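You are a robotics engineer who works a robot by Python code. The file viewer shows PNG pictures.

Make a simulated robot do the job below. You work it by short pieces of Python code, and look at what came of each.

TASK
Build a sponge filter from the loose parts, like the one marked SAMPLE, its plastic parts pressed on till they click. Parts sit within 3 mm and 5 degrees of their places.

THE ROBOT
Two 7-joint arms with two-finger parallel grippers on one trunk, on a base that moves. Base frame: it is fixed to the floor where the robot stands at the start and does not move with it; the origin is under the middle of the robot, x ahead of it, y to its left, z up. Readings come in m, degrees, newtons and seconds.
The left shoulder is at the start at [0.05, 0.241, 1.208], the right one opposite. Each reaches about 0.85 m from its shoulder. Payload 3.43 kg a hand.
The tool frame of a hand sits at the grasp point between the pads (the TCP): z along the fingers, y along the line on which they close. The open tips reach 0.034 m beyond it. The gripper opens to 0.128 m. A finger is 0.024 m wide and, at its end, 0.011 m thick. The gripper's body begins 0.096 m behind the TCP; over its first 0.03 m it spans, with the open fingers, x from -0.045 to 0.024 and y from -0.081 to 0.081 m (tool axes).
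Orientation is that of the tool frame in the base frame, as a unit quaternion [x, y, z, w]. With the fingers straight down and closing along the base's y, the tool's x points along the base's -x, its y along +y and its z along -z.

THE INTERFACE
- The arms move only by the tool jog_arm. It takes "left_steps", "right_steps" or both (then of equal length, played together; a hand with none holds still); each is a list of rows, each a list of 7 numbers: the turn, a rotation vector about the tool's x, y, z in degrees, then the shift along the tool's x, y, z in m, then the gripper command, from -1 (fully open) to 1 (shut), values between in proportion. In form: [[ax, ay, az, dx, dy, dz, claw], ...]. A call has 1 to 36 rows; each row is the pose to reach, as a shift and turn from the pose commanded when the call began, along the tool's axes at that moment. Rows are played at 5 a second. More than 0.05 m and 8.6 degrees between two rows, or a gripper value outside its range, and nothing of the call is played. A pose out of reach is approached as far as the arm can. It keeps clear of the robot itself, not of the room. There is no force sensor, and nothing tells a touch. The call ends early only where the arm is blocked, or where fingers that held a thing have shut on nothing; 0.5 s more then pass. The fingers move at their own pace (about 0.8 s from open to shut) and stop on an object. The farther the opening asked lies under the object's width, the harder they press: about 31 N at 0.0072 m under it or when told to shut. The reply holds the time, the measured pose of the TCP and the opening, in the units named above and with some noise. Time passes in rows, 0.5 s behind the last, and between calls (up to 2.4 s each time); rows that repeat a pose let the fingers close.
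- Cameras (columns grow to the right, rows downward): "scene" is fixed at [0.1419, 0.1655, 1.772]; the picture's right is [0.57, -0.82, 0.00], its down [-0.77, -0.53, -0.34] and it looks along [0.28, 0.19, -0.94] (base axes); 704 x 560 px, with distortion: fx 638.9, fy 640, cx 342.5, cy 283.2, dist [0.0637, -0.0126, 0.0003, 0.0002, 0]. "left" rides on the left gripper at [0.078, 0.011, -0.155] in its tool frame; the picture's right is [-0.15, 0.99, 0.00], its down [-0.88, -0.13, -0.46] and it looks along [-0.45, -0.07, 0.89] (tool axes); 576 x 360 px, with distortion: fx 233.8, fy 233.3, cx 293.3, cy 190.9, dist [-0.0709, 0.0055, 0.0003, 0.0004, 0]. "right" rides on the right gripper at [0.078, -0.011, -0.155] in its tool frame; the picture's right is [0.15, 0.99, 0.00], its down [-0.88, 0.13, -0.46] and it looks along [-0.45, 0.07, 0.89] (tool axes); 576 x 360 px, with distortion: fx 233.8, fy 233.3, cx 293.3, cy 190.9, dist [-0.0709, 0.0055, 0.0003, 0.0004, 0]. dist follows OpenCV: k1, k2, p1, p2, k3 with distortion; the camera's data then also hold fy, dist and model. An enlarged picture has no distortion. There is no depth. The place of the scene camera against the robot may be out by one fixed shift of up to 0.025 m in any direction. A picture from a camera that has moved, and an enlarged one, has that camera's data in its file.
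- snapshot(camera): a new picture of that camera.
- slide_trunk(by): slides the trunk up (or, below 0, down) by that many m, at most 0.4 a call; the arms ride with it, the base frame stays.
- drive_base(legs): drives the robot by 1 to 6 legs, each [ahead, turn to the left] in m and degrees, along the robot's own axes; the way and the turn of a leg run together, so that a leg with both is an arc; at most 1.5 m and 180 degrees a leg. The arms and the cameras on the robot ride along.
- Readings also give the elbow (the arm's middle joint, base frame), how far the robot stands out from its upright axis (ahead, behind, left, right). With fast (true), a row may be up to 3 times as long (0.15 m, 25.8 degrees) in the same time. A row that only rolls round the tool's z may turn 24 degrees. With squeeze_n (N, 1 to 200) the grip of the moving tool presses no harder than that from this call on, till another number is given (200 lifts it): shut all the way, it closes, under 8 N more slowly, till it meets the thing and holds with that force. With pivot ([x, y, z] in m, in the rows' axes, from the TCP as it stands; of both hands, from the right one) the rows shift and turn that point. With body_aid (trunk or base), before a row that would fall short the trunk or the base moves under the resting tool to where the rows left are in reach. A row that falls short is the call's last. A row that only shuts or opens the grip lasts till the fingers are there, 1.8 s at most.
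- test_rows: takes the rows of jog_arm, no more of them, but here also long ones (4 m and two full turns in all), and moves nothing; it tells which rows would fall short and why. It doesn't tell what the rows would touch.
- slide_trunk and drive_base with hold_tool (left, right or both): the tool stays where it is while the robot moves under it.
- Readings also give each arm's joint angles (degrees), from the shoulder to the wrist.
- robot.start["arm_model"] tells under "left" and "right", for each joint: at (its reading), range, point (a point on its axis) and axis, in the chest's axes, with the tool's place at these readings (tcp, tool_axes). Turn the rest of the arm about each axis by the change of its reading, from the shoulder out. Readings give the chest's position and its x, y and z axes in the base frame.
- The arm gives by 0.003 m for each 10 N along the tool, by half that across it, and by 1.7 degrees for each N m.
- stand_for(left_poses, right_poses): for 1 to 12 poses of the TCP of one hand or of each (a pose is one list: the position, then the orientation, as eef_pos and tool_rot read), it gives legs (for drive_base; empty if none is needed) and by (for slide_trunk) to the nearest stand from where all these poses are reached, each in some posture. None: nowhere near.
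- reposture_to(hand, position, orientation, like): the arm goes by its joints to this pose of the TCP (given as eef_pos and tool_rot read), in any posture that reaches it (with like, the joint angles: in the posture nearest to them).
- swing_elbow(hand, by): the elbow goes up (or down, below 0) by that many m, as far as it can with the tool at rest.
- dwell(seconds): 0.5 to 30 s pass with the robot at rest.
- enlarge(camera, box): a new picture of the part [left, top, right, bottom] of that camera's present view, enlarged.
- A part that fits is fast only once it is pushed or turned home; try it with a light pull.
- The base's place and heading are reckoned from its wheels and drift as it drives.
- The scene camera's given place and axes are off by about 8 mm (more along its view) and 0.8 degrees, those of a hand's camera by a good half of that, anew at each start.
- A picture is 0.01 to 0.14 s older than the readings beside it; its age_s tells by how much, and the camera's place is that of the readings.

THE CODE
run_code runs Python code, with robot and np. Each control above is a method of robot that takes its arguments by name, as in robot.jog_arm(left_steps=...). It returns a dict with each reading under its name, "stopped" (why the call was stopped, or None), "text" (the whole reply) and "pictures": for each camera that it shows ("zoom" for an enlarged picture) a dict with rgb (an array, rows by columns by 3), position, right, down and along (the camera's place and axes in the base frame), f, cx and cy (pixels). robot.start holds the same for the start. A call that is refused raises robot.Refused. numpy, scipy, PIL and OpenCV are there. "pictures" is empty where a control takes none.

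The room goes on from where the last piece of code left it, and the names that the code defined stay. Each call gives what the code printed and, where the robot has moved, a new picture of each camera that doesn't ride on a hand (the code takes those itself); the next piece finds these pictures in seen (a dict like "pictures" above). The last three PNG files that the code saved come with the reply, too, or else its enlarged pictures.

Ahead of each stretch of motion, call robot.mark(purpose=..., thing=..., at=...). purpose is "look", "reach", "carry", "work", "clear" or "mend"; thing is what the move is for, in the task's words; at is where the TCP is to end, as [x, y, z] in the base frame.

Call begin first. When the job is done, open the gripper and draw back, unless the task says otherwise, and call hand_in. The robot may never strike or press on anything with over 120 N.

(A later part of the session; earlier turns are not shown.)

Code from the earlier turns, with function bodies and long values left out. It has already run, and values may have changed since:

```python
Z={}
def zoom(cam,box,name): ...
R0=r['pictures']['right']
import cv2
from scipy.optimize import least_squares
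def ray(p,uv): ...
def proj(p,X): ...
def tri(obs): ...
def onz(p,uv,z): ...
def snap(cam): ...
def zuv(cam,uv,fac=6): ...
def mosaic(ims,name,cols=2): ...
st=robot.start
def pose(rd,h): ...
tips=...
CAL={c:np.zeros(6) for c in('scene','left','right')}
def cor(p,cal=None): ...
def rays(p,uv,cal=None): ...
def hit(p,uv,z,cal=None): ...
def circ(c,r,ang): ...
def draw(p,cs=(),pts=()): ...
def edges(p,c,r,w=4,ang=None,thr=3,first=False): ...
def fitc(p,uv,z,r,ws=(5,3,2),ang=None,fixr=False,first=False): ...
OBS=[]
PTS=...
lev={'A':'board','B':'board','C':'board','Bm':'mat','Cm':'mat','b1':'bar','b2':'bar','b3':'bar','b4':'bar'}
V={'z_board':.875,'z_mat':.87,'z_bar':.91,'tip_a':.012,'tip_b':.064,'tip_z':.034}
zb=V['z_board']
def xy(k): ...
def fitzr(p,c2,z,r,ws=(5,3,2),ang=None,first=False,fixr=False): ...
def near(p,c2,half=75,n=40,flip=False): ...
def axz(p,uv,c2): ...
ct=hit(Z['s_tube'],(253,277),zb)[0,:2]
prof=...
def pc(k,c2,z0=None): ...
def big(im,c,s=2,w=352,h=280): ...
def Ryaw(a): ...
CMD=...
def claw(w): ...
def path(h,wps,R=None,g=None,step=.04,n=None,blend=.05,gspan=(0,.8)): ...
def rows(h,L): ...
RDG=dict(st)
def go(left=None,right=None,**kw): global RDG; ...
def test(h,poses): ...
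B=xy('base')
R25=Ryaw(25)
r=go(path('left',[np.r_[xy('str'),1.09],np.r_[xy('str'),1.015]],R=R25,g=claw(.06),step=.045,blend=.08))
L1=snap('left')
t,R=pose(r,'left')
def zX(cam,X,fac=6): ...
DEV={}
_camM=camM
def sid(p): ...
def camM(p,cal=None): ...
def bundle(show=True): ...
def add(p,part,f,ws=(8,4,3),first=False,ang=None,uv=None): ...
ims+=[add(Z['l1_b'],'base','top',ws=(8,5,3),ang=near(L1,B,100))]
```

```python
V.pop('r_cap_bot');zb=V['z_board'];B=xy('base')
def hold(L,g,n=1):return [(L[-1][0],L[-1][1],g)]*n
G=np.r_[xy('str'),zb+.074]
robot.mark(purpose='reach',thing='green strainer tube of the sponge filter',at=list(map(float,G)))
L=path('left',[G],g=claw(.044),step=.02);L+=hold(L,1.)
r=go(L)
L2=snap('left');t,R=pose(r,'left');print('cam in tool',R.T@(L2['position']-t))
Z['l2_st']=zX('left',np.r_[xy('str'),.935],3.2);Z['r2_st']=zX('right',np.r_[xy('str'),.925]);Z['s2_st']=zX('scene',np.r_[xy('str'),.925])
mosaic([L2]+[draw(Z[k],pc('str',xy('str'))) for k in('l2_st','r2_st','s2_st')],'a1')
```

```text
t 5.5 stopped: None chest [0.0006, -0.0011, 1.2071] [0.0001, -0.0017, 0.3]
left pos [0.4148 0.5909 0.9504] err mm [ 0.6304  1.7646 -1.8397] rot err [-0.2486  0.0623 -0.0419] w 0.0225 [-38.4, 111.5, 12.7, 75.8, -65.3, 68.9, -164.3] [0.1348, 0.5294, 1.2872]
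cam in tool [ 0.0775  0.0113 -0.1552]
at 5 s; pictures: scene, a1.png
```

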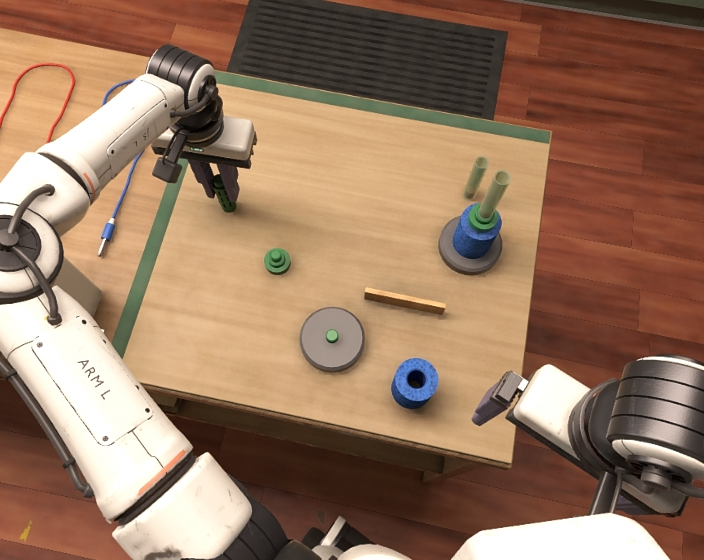

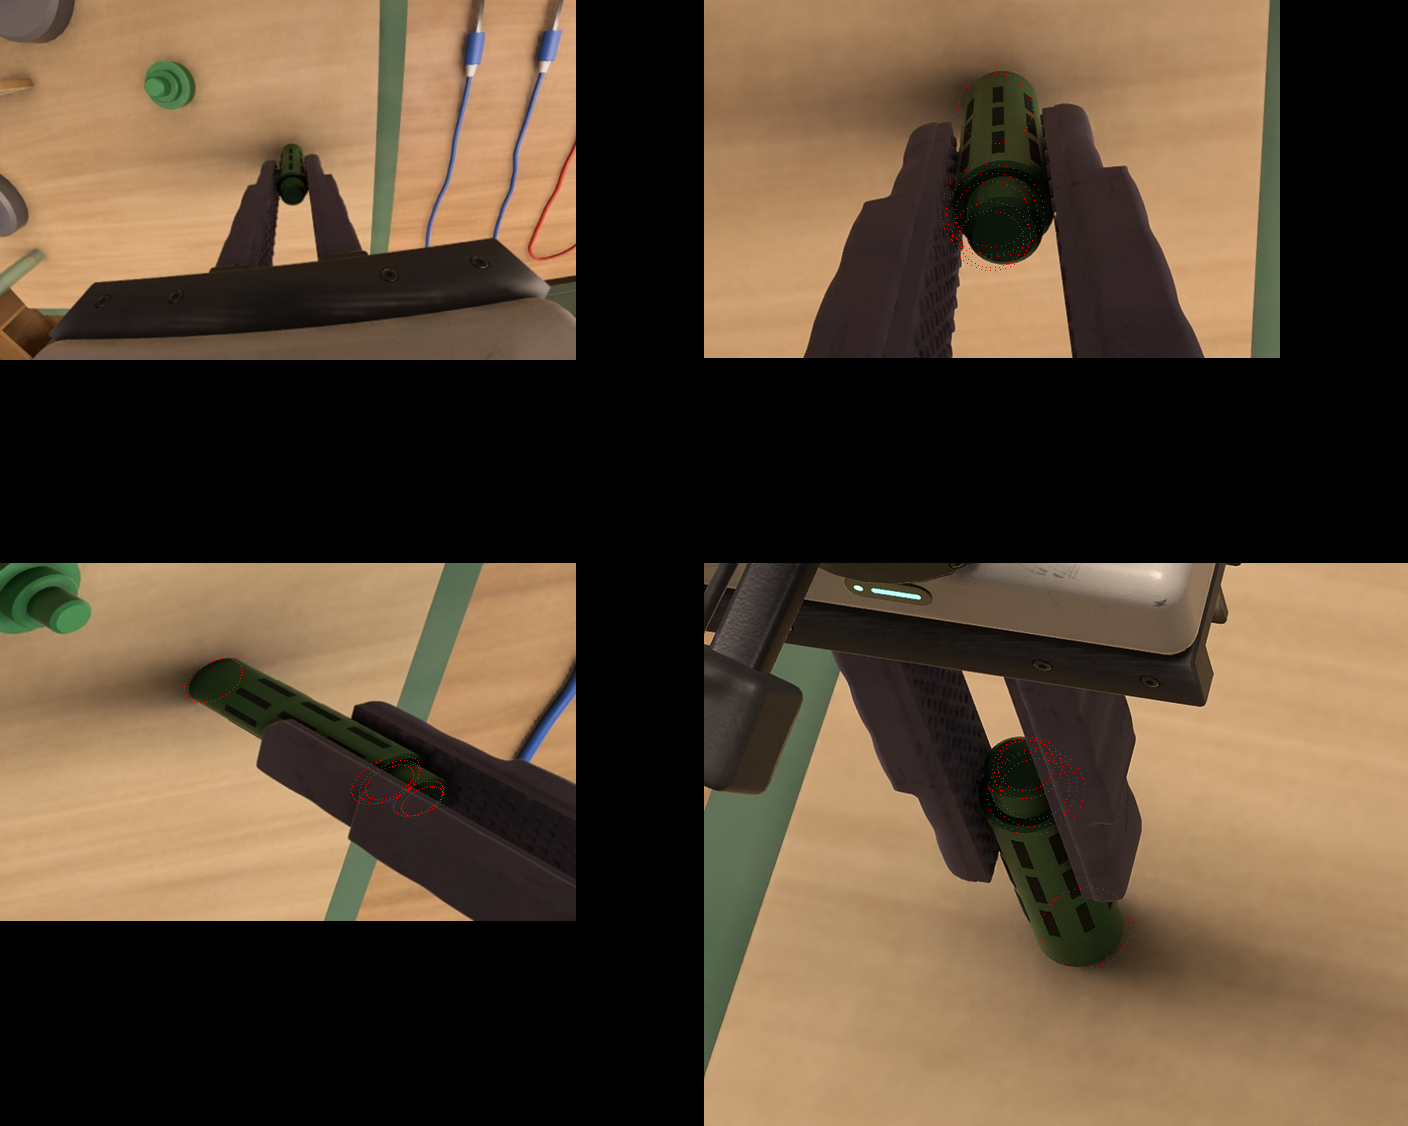

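```python
robot.mark(purpose='carry',thing='green strainer tube onto the filter base',at=[*map(float,B),float(G[2]+.02)])
r=go(path('left',[G+[0,0,.075],np.r_[B,G[2]+.075],np.r_[B,G[2]+.040]],step=.035,blend=[.04,.03]))
L3=snap('left');t,R=pose(r,'left');print('cam in tool',R.T@(L3['position']-t))
prof['base']=[(20,43.9),(20,9),(30.5,9),(32,7.5)]
def look(tag,X,fl=4,fr=6):
    for c,f in(('left',fl),('right',fr),('scene',6)):Z[c[0]+tag]=zX(c,X,f)
    return [Z[c+tag] for c in 'lrs']
ps=look('3',np.r_[B,.915])
mosaic([L3]+[draw(p,pc('base',B)) for p in ps],'a1')
```

```text
t 8.7 stopped: None chest [0.0006, -0.0011, 1.2071] [0.0001, -0.0017, 0.3]
left pos [0.3258 0.3289 0.9911] err mm [ 0.2698  0.6598 -1.1397] rot err [-0.2486  0.0623 -0.0419] w 0.0226 [-18.7, 118.8, 11.6, 130.8, -74.0, 65.8, -110.0] [0.1183, 0.5104, 1.3451]
cam in tool [ 0.0768  0.0102 -0.1556]
at 9 s; pictures: scene, a1.png
```

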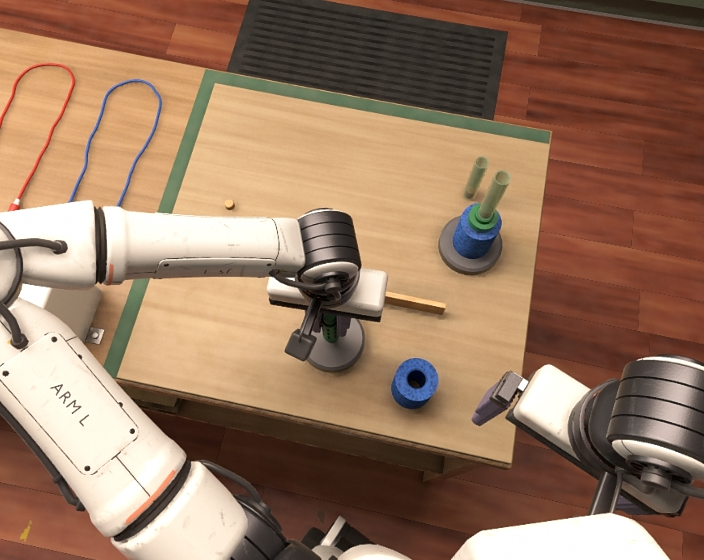

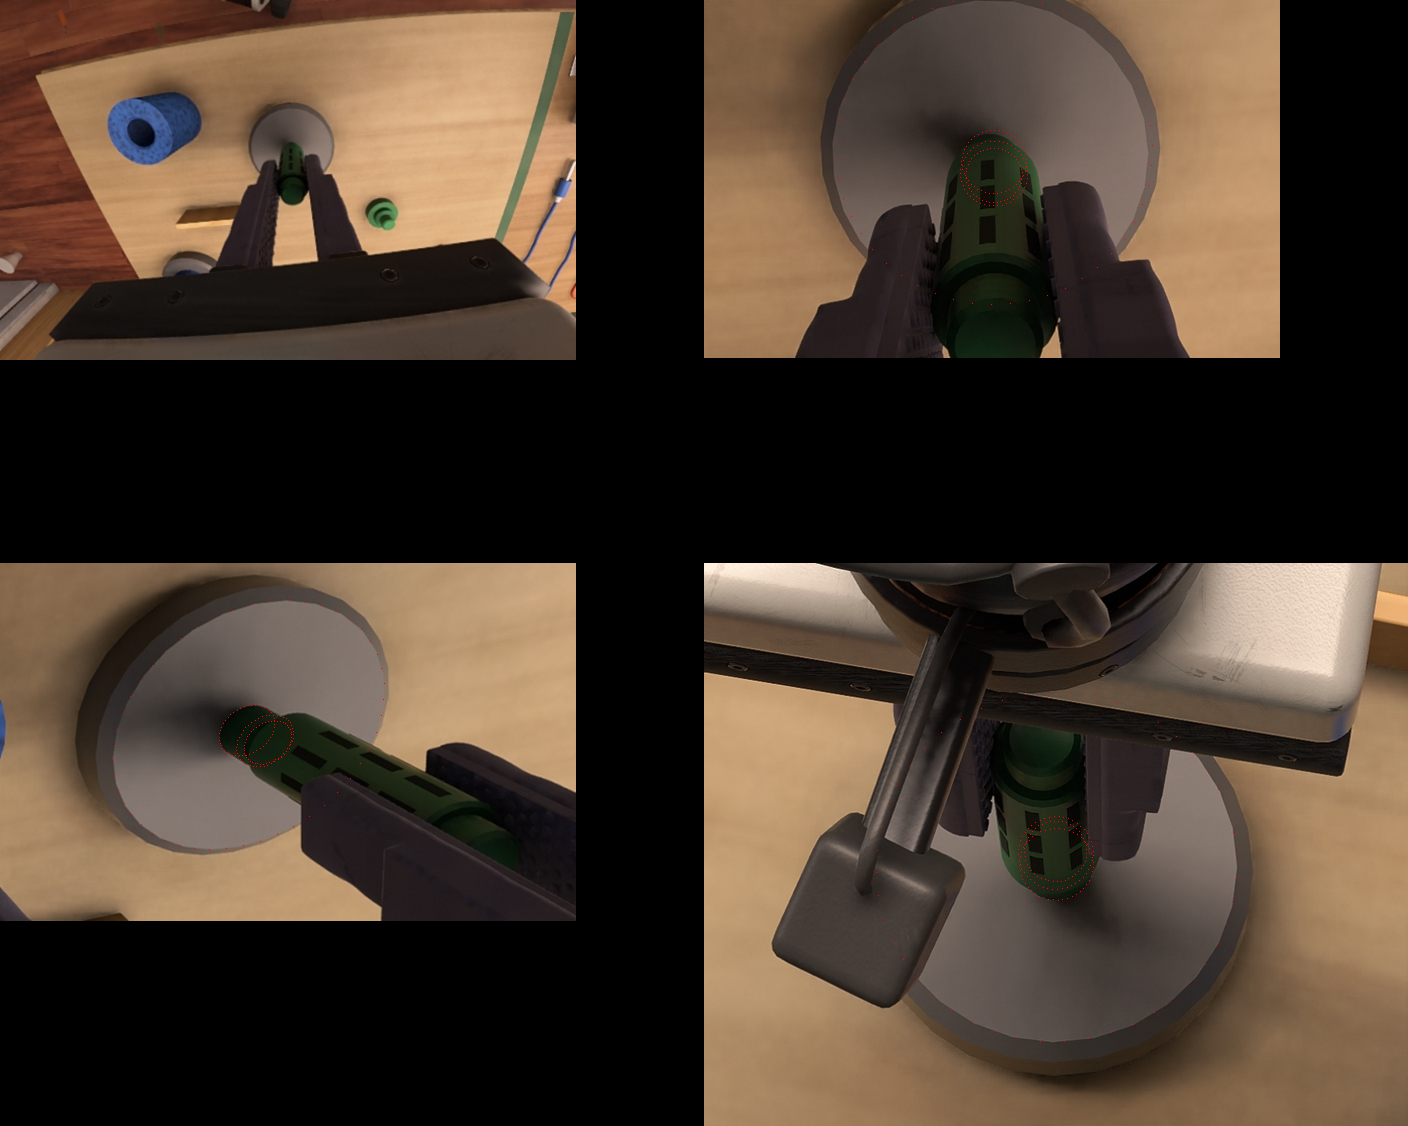

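```python
def reg(items,show=False):
    ims=[]
    for part,f,fac,first in items:
        p=zX('left',np.r_[xy(part),V[f'z_{part}_{f}']],fac);ims.append(add(p,part,f,first=first,ws=(7,4,3)))
    return ims
ims=reg([('base','top',4,True),('spo','top',5,False),('cap','fl',6,False),('cap','pin',6,True)])
bundle();zb=V['z_board'];B=xy('base')
def fitheld(views,c,r,ws=(5,3,2),zsd=.003):
    c=np.array(c,float);z0=c[2]
    for w in ws:
        Es=[edges(p,c,r,w,a,thr=1.5) for p,a in views]
        f=lambda v:np.concatenate([(np.linalg.norm(hit(p,E,v[2])-v,axis=1)-r)/.00025 for (p,a),E in zip(views,Es) if len(E)]+[[(v[2]-z0)/zsd]])
        s=least_squares(f,c,loss='soft_l1',f_scale=.6,x_scale=1e-3);s=least_squares(f,s.x,loss='cauchy',f_scale=.6,x_scale=1e-3);c=s.x
    print('held',c,'n',[len(E) for E in Es],'inl',(abs(s.fun)<1).mean().round(2),'sd',1000*np.sqrt(np.diag(np.linalg.inv(s.jac.T@s.jac))))
    return c,Es
def crop(p,X,cs=(),pts=(),w=150,s=3,gam=.7):
    q=cor(p);c=proj(q,np.array(X))[0];im=p['rgb']
    x0=int(np.clip(c[0]-w/2,0,im.shape[1]-w));y0=int(np.clip(c[1]-w/2,0,im.shape[0]-w))
    o=cv2.resize((255*(im[y0:y0+w,x0:x0+w]/255)**gam).astype(np.uint8),None,fx=s,fy=s,interpolation=cv2.INTER_CUBIC)
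    T=lambda u:(int(round((u[0]-x0+.5)*s-.5)),int(round((u[1]-y0+.5)*s-.5)))
    for cc,r in cs:
        for u in proj(q,circ(cc,r,np.linspace(0,2*np.pi,40,endpoint=False))):cv2.circle(o,T(u),1,(255,0,0),-1)
    for u in pts:cv2.circle(o,T(u),0,(255,255,0),-1)
    return o
c,Es=fitheld([(p,near(p,B,80)) for p in ps],np.r_[B,zb+.040],.012)
print('offset mm',1000*(c-np.r_[B,V['z_base_pin']]))
mosaic([crop(p,c+[0,0,.02],pc('str',c[:2],c[2]),E,w=300,s=2) for p,E in zip(ps,Es)]+[crop(p,c,[],E,w=150,s=4) for p,E in zip(ps,Es)],'a2',3)
```

```text
left base top [0.3267 0.3274 0.8981] 43.7 50
left spo top [0.3326 0.1934 0.9503] 28.77 71
left cap fl [0.3801 0.4672 0.8911] 19.9 61
left cap pin [0.3801 0.4671 0.9141] 6.44 39
cost 27.304658093011334 1740
z_board 877.1±3.4; z_mat 867.3±3.8; z_bar 911.8±3.5; tip_a 12.0±0.3; tip_b 66.7±1.2; tip_z 33.3±2.0; x_base 326.1±1.4; y_base 328.4±0.5; z_base_pin 909.0±3.3; r_base_pin 7.5±0.0; z_base_top 897.0±3.3; r_base_top 43.9±0.1; x_spo 332.5±1.4; y_spo 193.6±0.5; z_spo_top 949.1±3.3; r_spo_top 28.9±0.1; x_cap 379.3±1.5; y_cap 468.7±0.7; z_cap_pin 913.1±3.3; r_cap_pin 6.5±0.0; x_str 414.6±1.5; y_str 589.6±0.9; z_str_pin 965.2±3.4; r_str_pin 7.0±0.1; scene0 -14.4±2.0; scene1 -12.6±2.1; scene2 -24.5±3.5; scene3 -3.1±2.2; scene4 -0.3±2.1; scene5 -1.7±1.7; left0 1.8±0.7; left1 0.6±1.1; left2 2.5±3.4; left3 0.0±1.9; left4 0.7±1.7; left5 3.7±2.0; right0 4.6±0.9; right1 -0.5±1.2; right2 5.3±3.5; right3 3.1±2.9; right4 -3.2±2.6; right5 3.5±2.6; teleft0 -0.2±0.5; teleft1 -0.0±0.4; teleft2 -0.1±0.5; teright0 0.3±0.5; teright1 -0.1±0.5; teright2 0.1±0.5; z_cap_fl 890.1±3.3; r_cap_fl 20.0±0.1; r_str_bot 11.9±0.2
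left [-0.1 -0.1  0.3 -0.3 -0.3  0.8]
left [ 0.4 -0.2 -0.7  1.1  0.7 -0.9]
left [-0.1  0.3  0.3 -0.8 -0.2  0.4]
right [ 0.1 -0.   0.1  0.3 -0.3  0.3]
held [0.3247 0.3287 0.9183] n [37, 38, 35] inl 0.95 sd [0.0617 0.0709 0.154 ]
offset mm [-1.3313  0.34    9.2531]
at 9 s; pictures: a2.png
```

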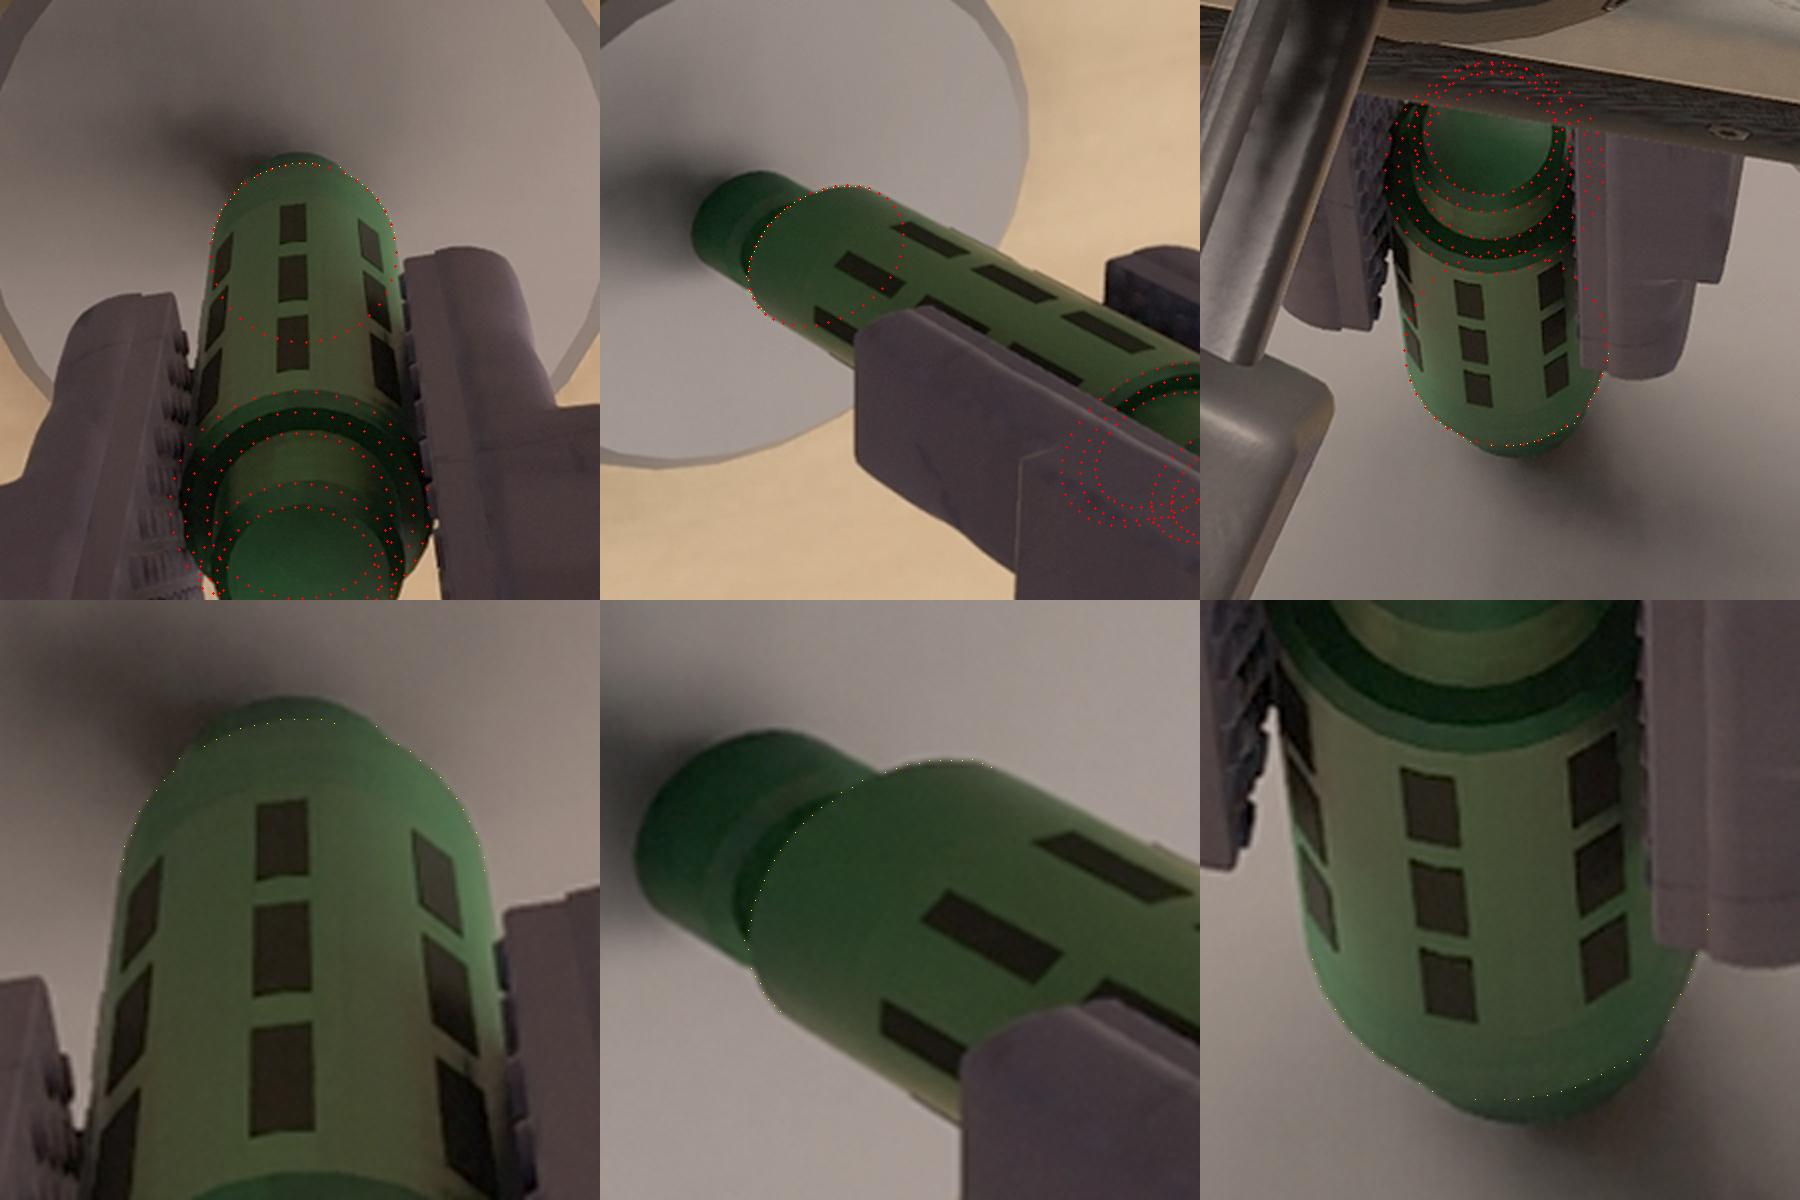

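```python
seat=CMD['left'][0]+(np.r_[B,V['z_base_top']]-c);print(seat)
robot.mark(purpose='work',thing='press the strainer onto the base till it clicks',at=list(map(float,seat)))
r=go(path('left',[seat+[0,0,.015],seat-[0,0,.007]],step=.005,blend=.003))
ps=look('4',np.r_[B,.915])
c4,Es=fitheld([(p,near(p,B,80)) for p in ps[1:]],np.r_[B,c[2]+r['left_eef_pos'][2]-.9911],.012)
print('offset from seat mm',1000*(c4-np.r_[B,V['z_base_top']]))
mosaic([crop(p,c4+[0,0,.025],pc('str',B,V['z_base_top'])+pc('base',B)[:1],w=340,s=2) for p in ps],'a2',3)
```

```text
[0.3269 0.3279 0.971 ]
t 10.5 stopped: None chest [-0.0015, -0.0007, 1.2072] [0.0001, -0.0017, 0.3]
left pos [0.3282 0.3272 0.9707] err mm [ 1.3385 -0.7002  6.6793] rot err [ 0.2237  0.0496 -0.1785] w 0.0226 [-23.9, 119.7, 12.0, 130.6, -77.4, 62.2, -108.3] [0.1337, 0.5104, 1.3439]
held [0.3262 0.3284 0.8969] n [17, 36] inl 0.8 sd [0.1146 0.1416 0.463 ]
offset from seat mm [ 0.1186 -0.049  -0.1175]
at 11 s; pictures: scene
```

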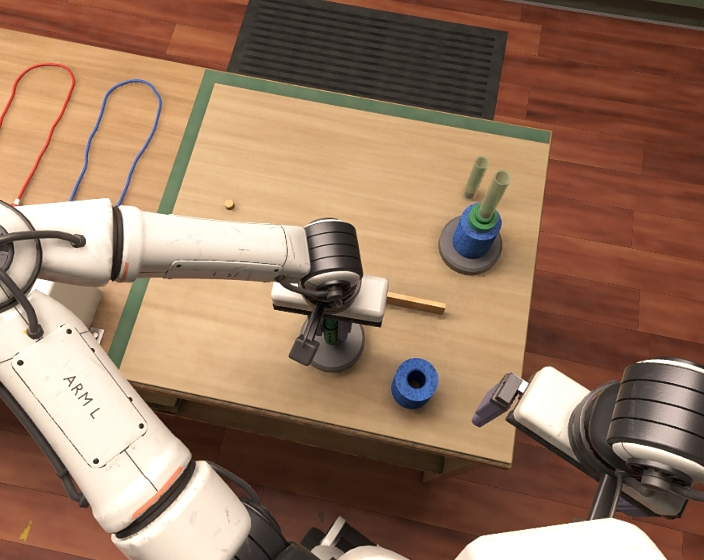

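View /workdir/runs/start0/a2.png

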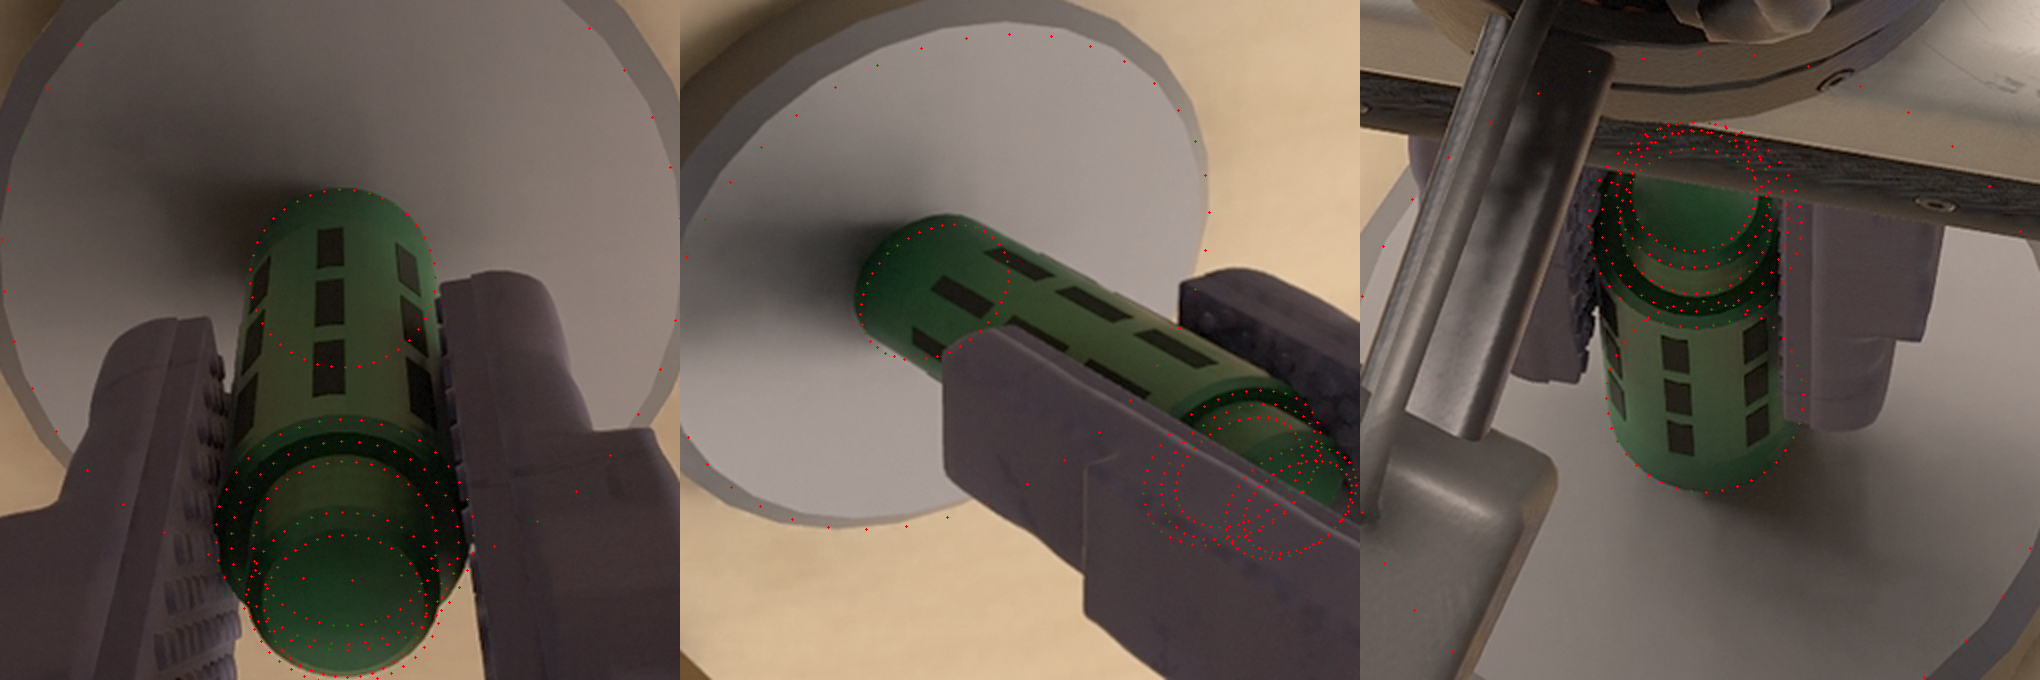

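```python
def local(p,c,r,first=True,ws=(10,6,3,3),ang=None):
    # shift this picture's camera so that a known circle falls on its place
    cc,rr,E,q=fitc(p,np.array(c),c[2],r,ws=ws,first=first,fixr=True,ang=ang)
    o=cor(p);o['position']=o['position']+(np.array(c)-cc);o['done']=True
    print(p['cam'],'shift',1000*(np.array(c)-cc),len(E));return o
print(ps[1]['position'],R0['position'],RDG['right_eef_pos'])
qs=[local(p,np.r_[B,V['z_base_top']],V['r_base_top']) for p in ps]
c4,Es=fitheld([(p,near(p,B,80)) for p in qs],np.r_[B,V['z_base_top']],.012)
print('offset from seat mm',1000*(c4-np.r_[B,V['z_base_top']]))
for p in qs:print(1000*(fitzr(p,B,V['z_base_top'],.012,ang=near(p,B,60),fixr=True)[0]-V['z_base_top']))
mosaic([crop(p,c4,pc('str',B,V['z_base_top'])[:1],w=150,s=4) for p in qs],'b1',3)
```

```text
[0.2219 0.0342 1.309 ] [0.2246 0.0351 1.3106] [0.3001, 0.0455, 1.1536]
left shift [0.3184 0.2375 0.    ] 37
right shift [1.6976 1.967  0.    ] 54
scene shift [-0.0626  0.0618  0.    ] 38
held [0.3261 0.3284 0.897 ] n [40, 40, 37] inl 0.97 sd [0.0571 0.0747 0.174 ]
offset from seat mm [ 0.0587 -0.0044 -0.0204]
0.3756548310815955
-0.051385564359018865
0.11527582030190775
at 11 s; pictures: b1.png
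```

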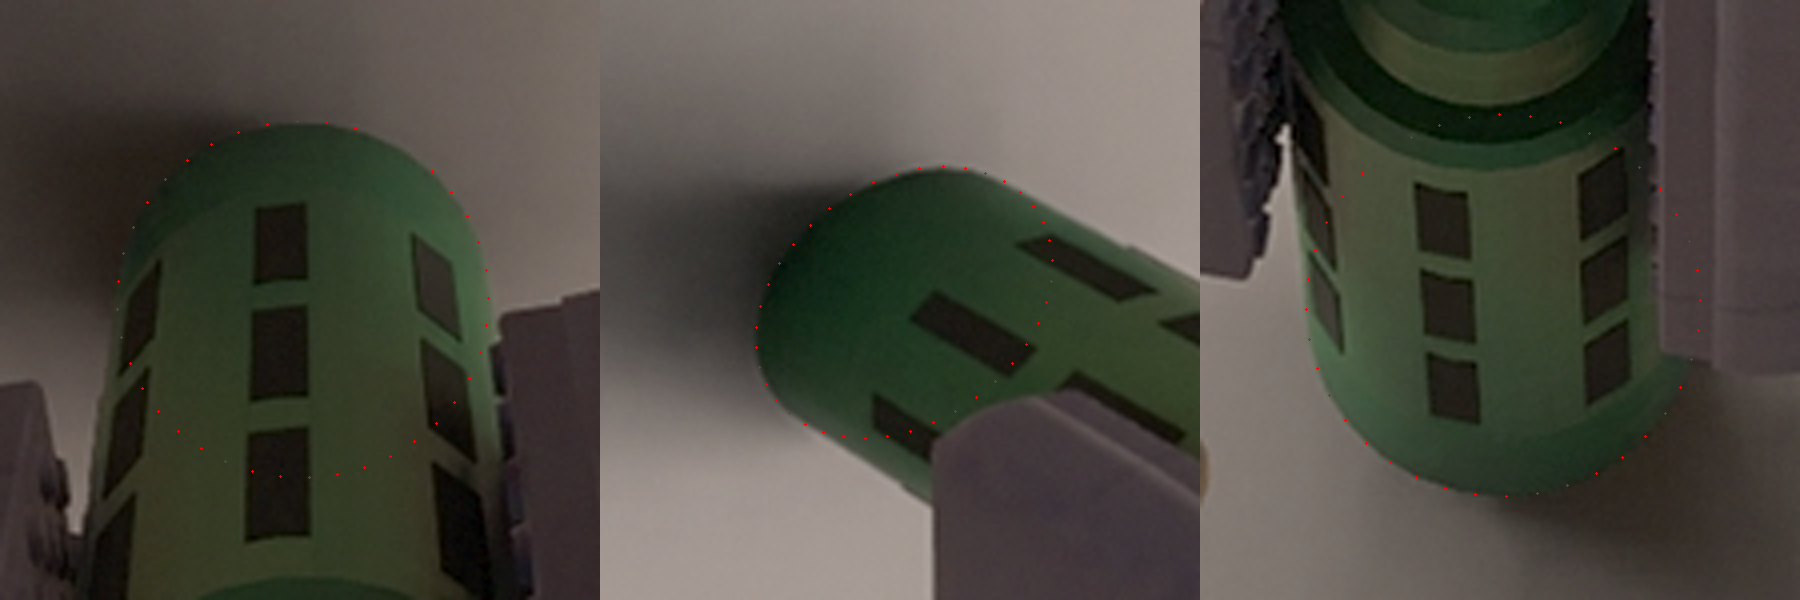

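```python
robot.mark(purpose='work',thing='light pull on the strainer to check the click',at=list(map(float,seat+[0,0,.004])))
r=go(path('left',[seat+[0,0,.004]],step=.006))
ps=look('5',np.r_[B,.905])
def fitbase(ps,c0):
    Es=[fitc(p,np.array(c0),c0[2],V['r_base_top'],ws=(10,6,3,3),first=True,fixr=True)[2] for p in ps]
    f=lambda v:np.concatenate([(np.linalg.norm(hit(p,E,v[2])-v,axis=1)-V['r_base_top'])/.00025 for p,E in zip(ps,Es)])
    return least_squares(f,c0,x_scale=1e-3).x
cb=fitbase(ps,np.r_[B,V['z_base_top']+.003]);print('base moved',1000*(cb-np.r_[B,V['z_base_top']]))
qs=[local(p,cb,V['r_base_top']) for p in ps]
c5,Es=fitheld([(p,near(p,B,80)) for p in qs],cb,.012);print('gap',1000*(c5-cb))
mosaic([crop(p,c5,[(cb,.012),(cb,V['r_base_top'])],w=340,s=2) for p in qs],'b2',3)
```

```text
t 11.4 stopped: None chest [-0.0003, -0.0002, 1.208] [0.0001, -0.0017, 0.3]
left pos [0.3259 0.3269 0.9711] err mm [-0.9615 -1.0002 -3.9207] rot err [-0.1614  0.1989 -0.1785] w 0.0226 [-22.6, 119.2, 11.5, 131.0, -76.9, 62.7, -108.5] [0.1279, 0.5096, 1.3402]
base moved [-0.8232 -0.2686 -0.7606]
left shift [ 0.6583 -0.5086  0.    ] 22
right shift [-0.1484  0.2315  0.    ] 55
scene shift [0.0539 0.2321 0.    ] 39
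held [0.3254 0.3282 0.8965] n [40, 40, 38] inl 0.81 sd [0.0691 0.0869 0.1757]
gap [0.1146 0.04   0.2512]
at 11 s; pictures: scene
```

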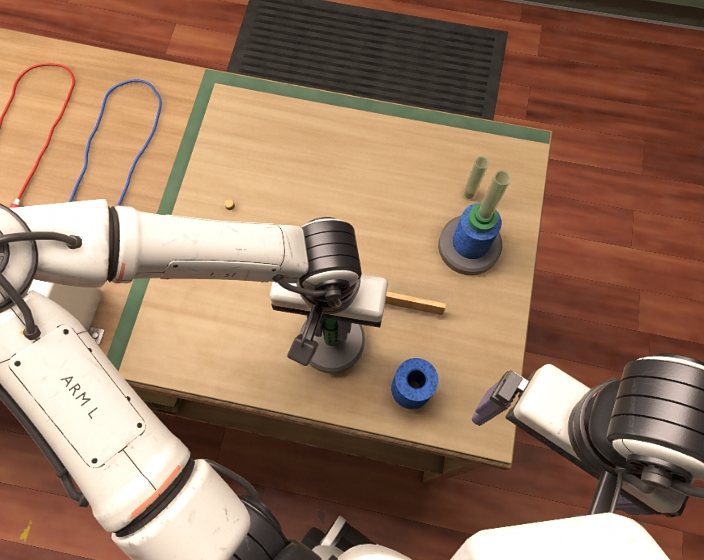

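```python
for k in('s_b1','s3','s4','s5'):
    print(k,1000*(fitc(Z[k],np.r_[B,V['z_base_top']],V['z_base_top'],V['r_base_top'],ws=(6,3,3),first=True,fixr=True)[0][:2]-B))
print(RDG['text'])
mosaic([Z[k] for k in('r4','r5','l4','l5','s4','s5')],'b3',2)
```

```text
s_b1 [0.009  0.0097]
s3 [0.0025 0.0331]
s4 [ 0.0631 -0.0626]
s5 [-1.0353 -0.5804]
time_s: 11.4
left_eef_pos: [0.3259, 0.3269, 0.9711]
left_tool_rot: [-0.215, 0.977, -0.001, -0.002]
left_width: 0.0226
left_joint angles: [-22.6, 119.2, 11.5, 131.0, -76.9, 62.7, -108.5]
left_elbow: [0.1279, 0.5096, 1.3402]
right_eef_pos: [0.3008, 0.0475, 1.1546]
right_tool_rot: [0.0, 1.0, 0.0, 0.001]
right_width: 0.128
right_joint angles: [107.1, 2.8, -71.5, 99.7, -69.1, 105.3, -77.5]
right_elbow: [0.3463, -0.2388, 1.3058]
left joints allow a turn about the tool's z of: [60.0, -290.0]
trunk travel left (down, up): [-0.379, 0.022]
robot x, y, heading: [0.0001, -0.0017, 0.3]
stands out: [0.408, 0.28, 0.585, 0.3]
chest position: [-0.0003, -0.0002, 1.208]
chest axes: [[1.0, -0.0001, 0.0], [0.0001, 1.0, -0.0002], [0.0, 0.0002, 1.0]]
at 11 s; pictures: b3.png
```

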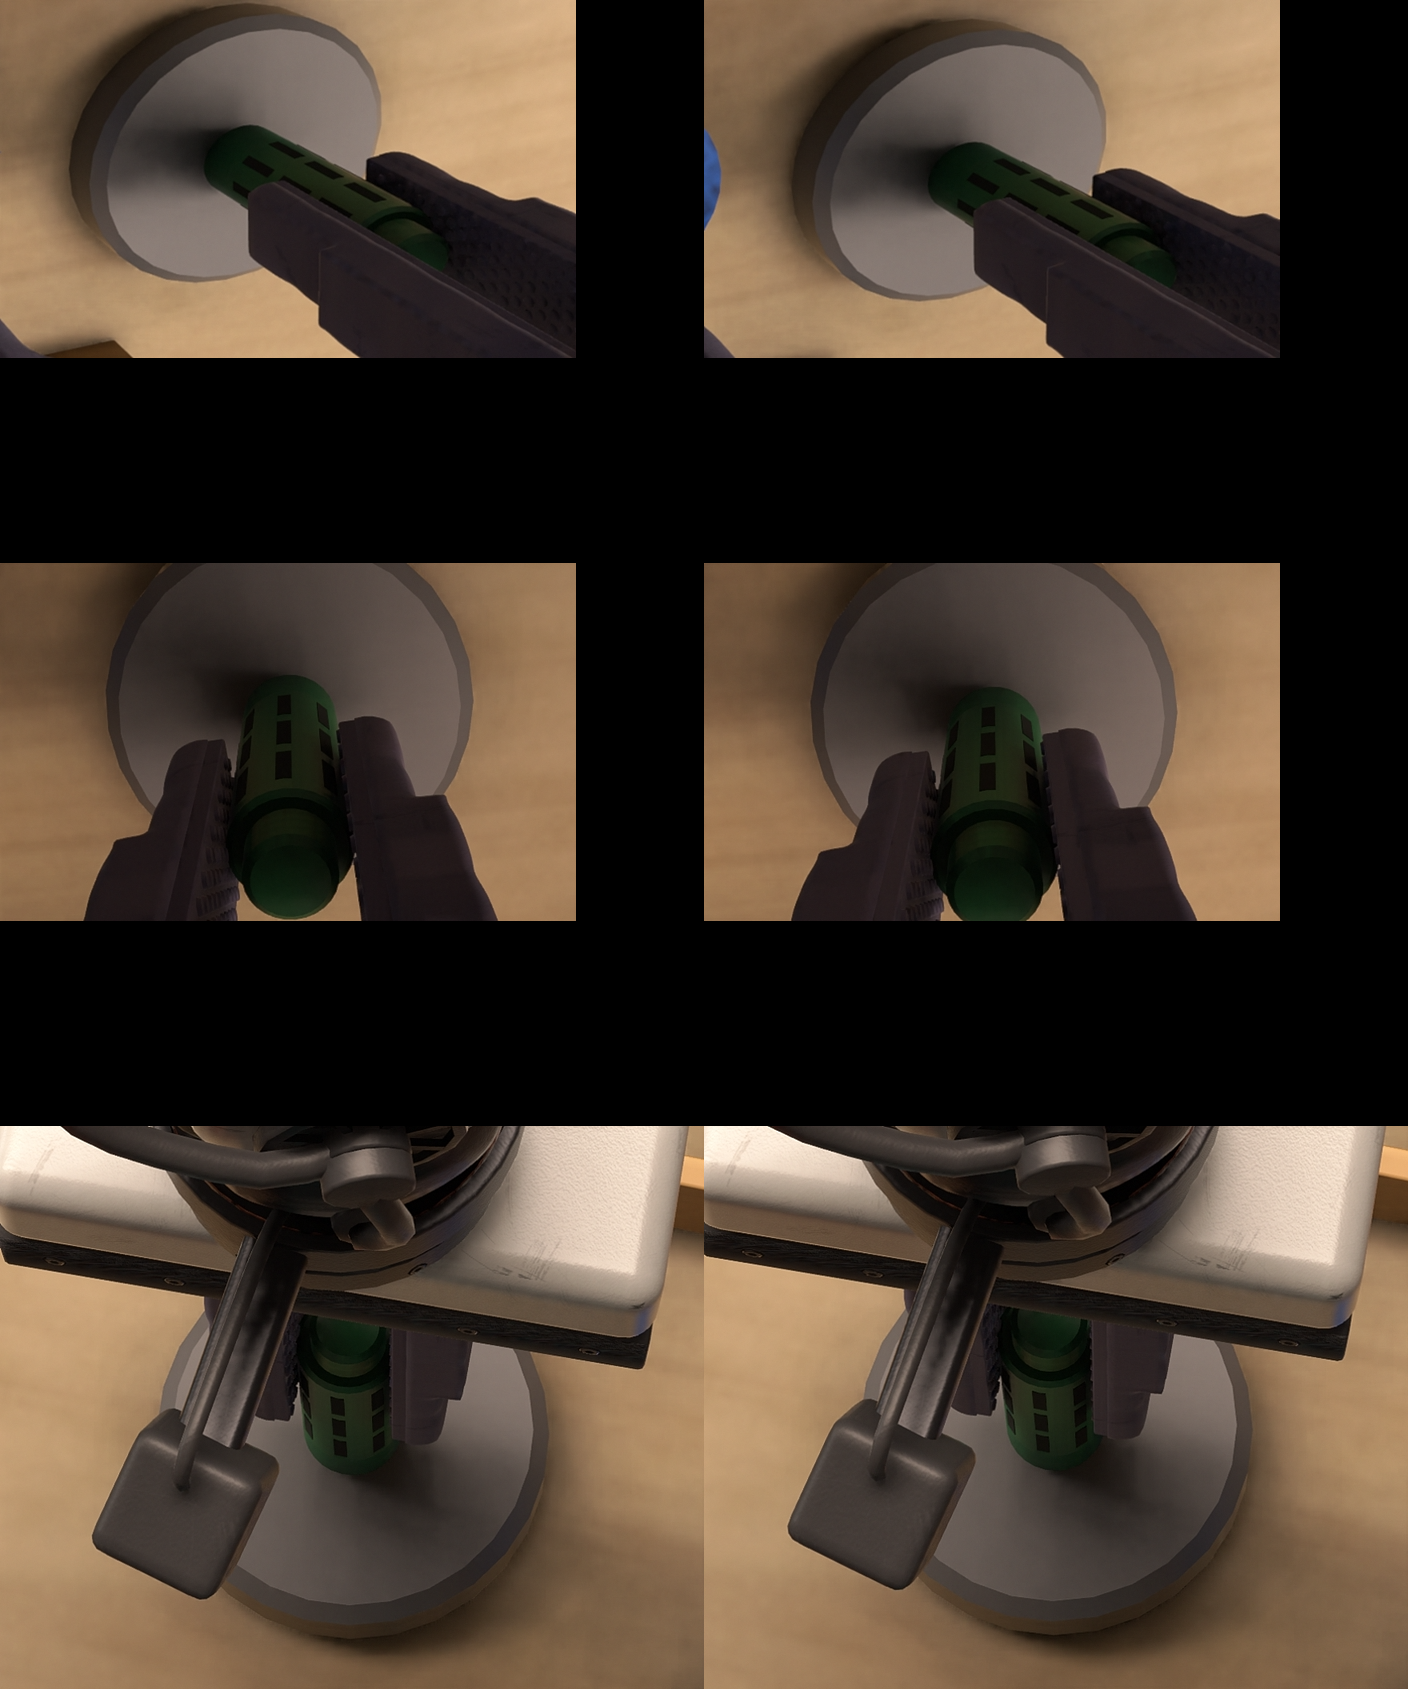

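```python
robot.mark(purpose='clear',thing='let go of the strainer',at=list(map(float,seat)))
L=path('left',[seat+[0,0,.0003]],n=2);L+=hold(L,claw(.05))
r=go(L)
GS=np.r_[xy('spo')+[.0005,-.0005],zb+.071]
robot.mark(purpose='reach',thing='blue sponge (the right hand makes room)',at=list(map(float,GS)))
L=path('left',[np.r_[seat[:2],1.062],np.r_[GS[:2],1.062],GS],g=claw(.088),step=.035,blend=[.035,.05],gspan=(0,.4))
Lr=path('right',[CMD['right'][0]+[0,-.08,0]],n=6);Lr+=hold(Lr,-1.,len(L)-6)
r=go(L,Lr)
L6=snap('left');ps=look('6',np.r_[xy('spo'),.93],fl=2.2,fr=5)
Z['s6b']=zX('scene',np.r_[B,.93]);Z['r6b']=zX('right',np.r_[B,.93],5)
mosaic([L6]+[draw(p,pc('spo',xy('spo'))) for p in ps[:2]]+[draw(Z[k],pc('str',B,V['z_base_top'])+pc('base',B)[:1]) for k in('r6b','s6b')],'c1')
```

```text
t 12.5 stopped: None chest [-0.0002, -0.0003, 1.2082] [0.0001, -0.0017, 0.3]
left pos [0.3279 0.327  0.9698] err mm [ 1.0385 -0.9002 -1.5207] rot err [-0.0496  0.2237 -0.1785] w 0.0508 [-23.6, 119.5, 11.9, 130.7, -77.2, 62.1, -108.4] [0.1316, 0.5093, 1.3422]
t 15.4 stopped: None chest [0.0001, 0.0006, 1.2095] [0.0001, -0.0017, 0.3]
left pos [0.3324 0.1924 0.9486] err mm [-0.5549 -0.7011  0.4645] rot err [0.1119 0.0248 0.07  ] w 0.0864 [-50.0, 141.5, 39.1, 131.3, -79.2, 53.9, -79.7] [0.2515, 0.4215, 1.3574]
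right pos [ 0.3012 -0.0322  1.1548] err mm [0.3 0.5 0.5] rot err [0. 0. 0.] w 0.128 [112.8, 19.4, -76.7, 112.0, -61.8, 100.1, -82.3] [0.3243, -0.3255, 1.3287]
at 15 s; pictures: scene, c1.png
```

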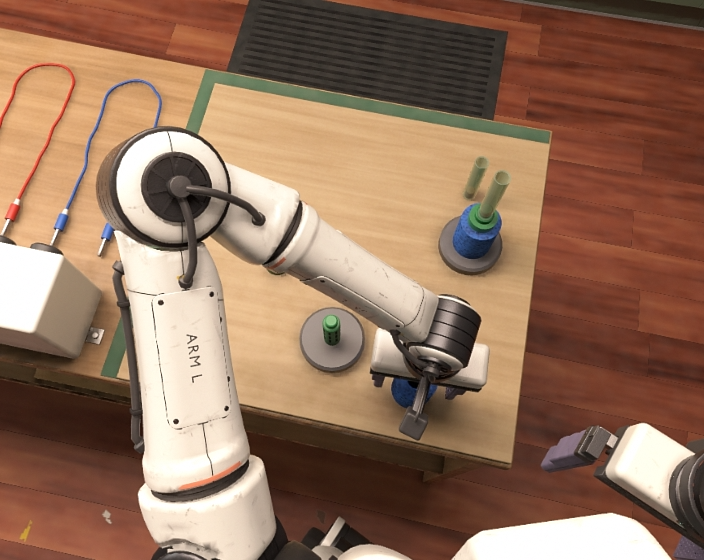

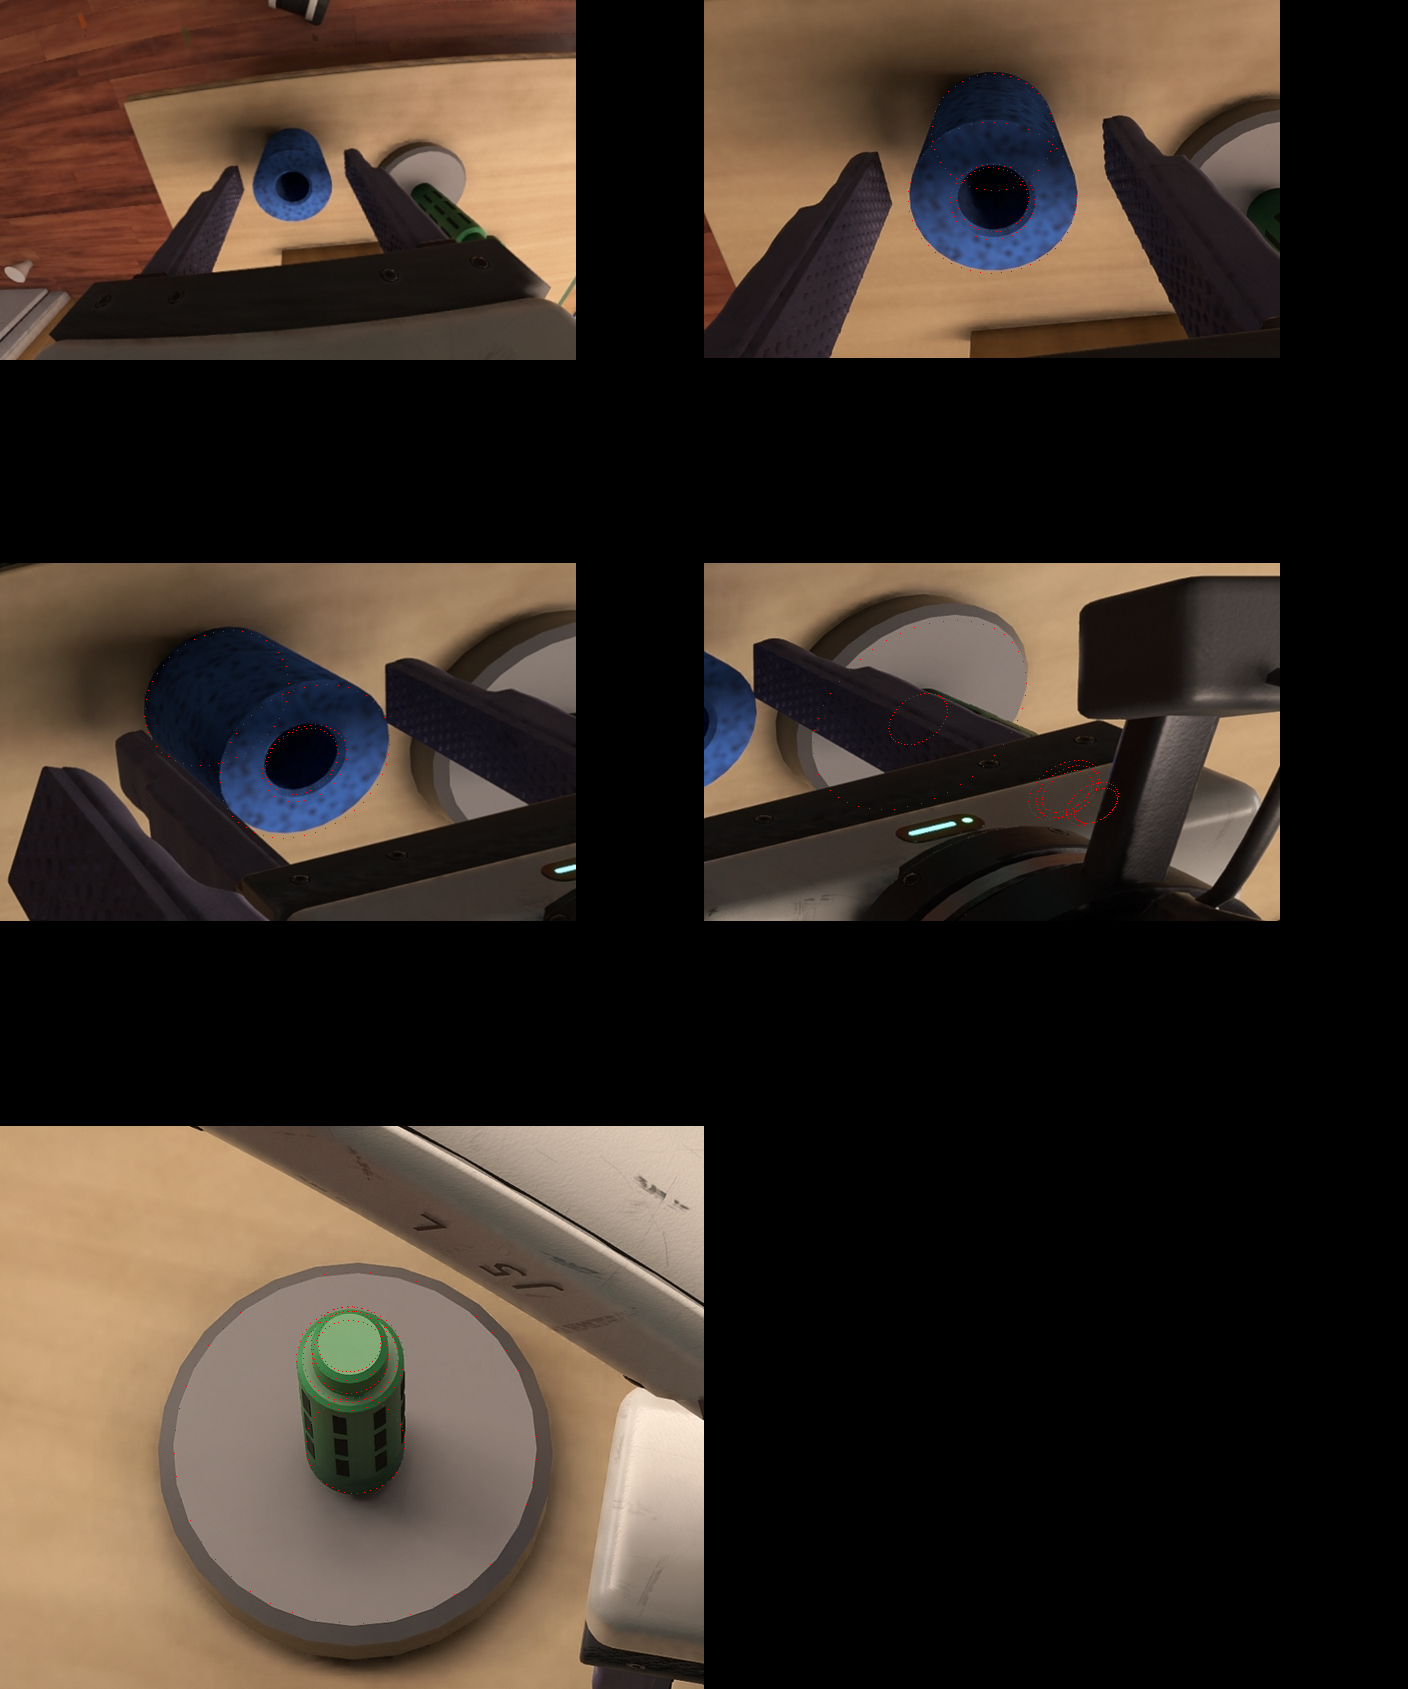

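```python
zt=V['z_base_top'];rb=V['r_base_top']
def basepos(p=None):
    p=zX('scene',np.r_[B,.91]) if p is None else p
    c,r,E,q=fitc(p,np.r_[B,zt],zt,rb,ws=(8,4,3),first=True,fixr=True);print('base',c,len(E),1000*(c[:2]-B));return c[:2]
B=basepos(Z['s6b'])
print('pin',fitzr(Z['s6b'],B,zt+.088,.007,first=True)[:2],zt+.088)
r=go([(CMD['left'][0],CMD['left'][1],1.)],squeeze_n=15)
if .05<r['left_width']<.062:
    robot.mark(purpose='carry',thing='blue sponge over the strainer',at=[*map(float,B),float(GS[2]+.02)])
    r=go(path('left',[GS+[0,0,.135],np.r_[B,GS[2]+.135],np.r_[B,GS[2]+.116]],step=.035,blend=[.05,.02]))
    L7=snap('left');ps=look('7',np.r_[B,.97],fl=2.6,fr=4)
    mosaic([L7]+[draw(p,pc('str',B,zt)+pc('base',B)[:1]) for p in ps],'c2')
```

```text
base [0.3257 0.3283 0.897 ] 72 [-0.372  -0.1528]
pin (np.float64(0.984606860286095), np.float64(0.00701414617812667)) 0.9850313382306815
t 17.1 stopped: None chest [0.0001, 0.0006, 1.2095] [0.0001, -0.0017, 0.3]
left pos [0.3324 0.1923 0.9485] err mm [-0.5549 -0.8011  0.3645] rot err [0.1119 0.0248 0.07  ] w 0.0568 [-50.0, 141.5, 39.0, 131.4, -79.3, 53.9, -79.6] [0.2515, 0.4215, 1.3574]
t 19.7 stopped: None chest [0.0001, 0.0001, 1.2078] [0.0001, -0.0017, 0.3]
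left pos [0.3263 0.3268 1.063 ] err mm [ 0.6083 -1.4532 -1.1355] rot err [0.1119 0.0248 0.07  ] w 0.0565 [-22.8, 107.8, 35.4, 128.0, -70.2, 88.8, -108.5] [0.1073, 0.5354, 1.298]
at 20 s; pictures: scene, c2.png
```

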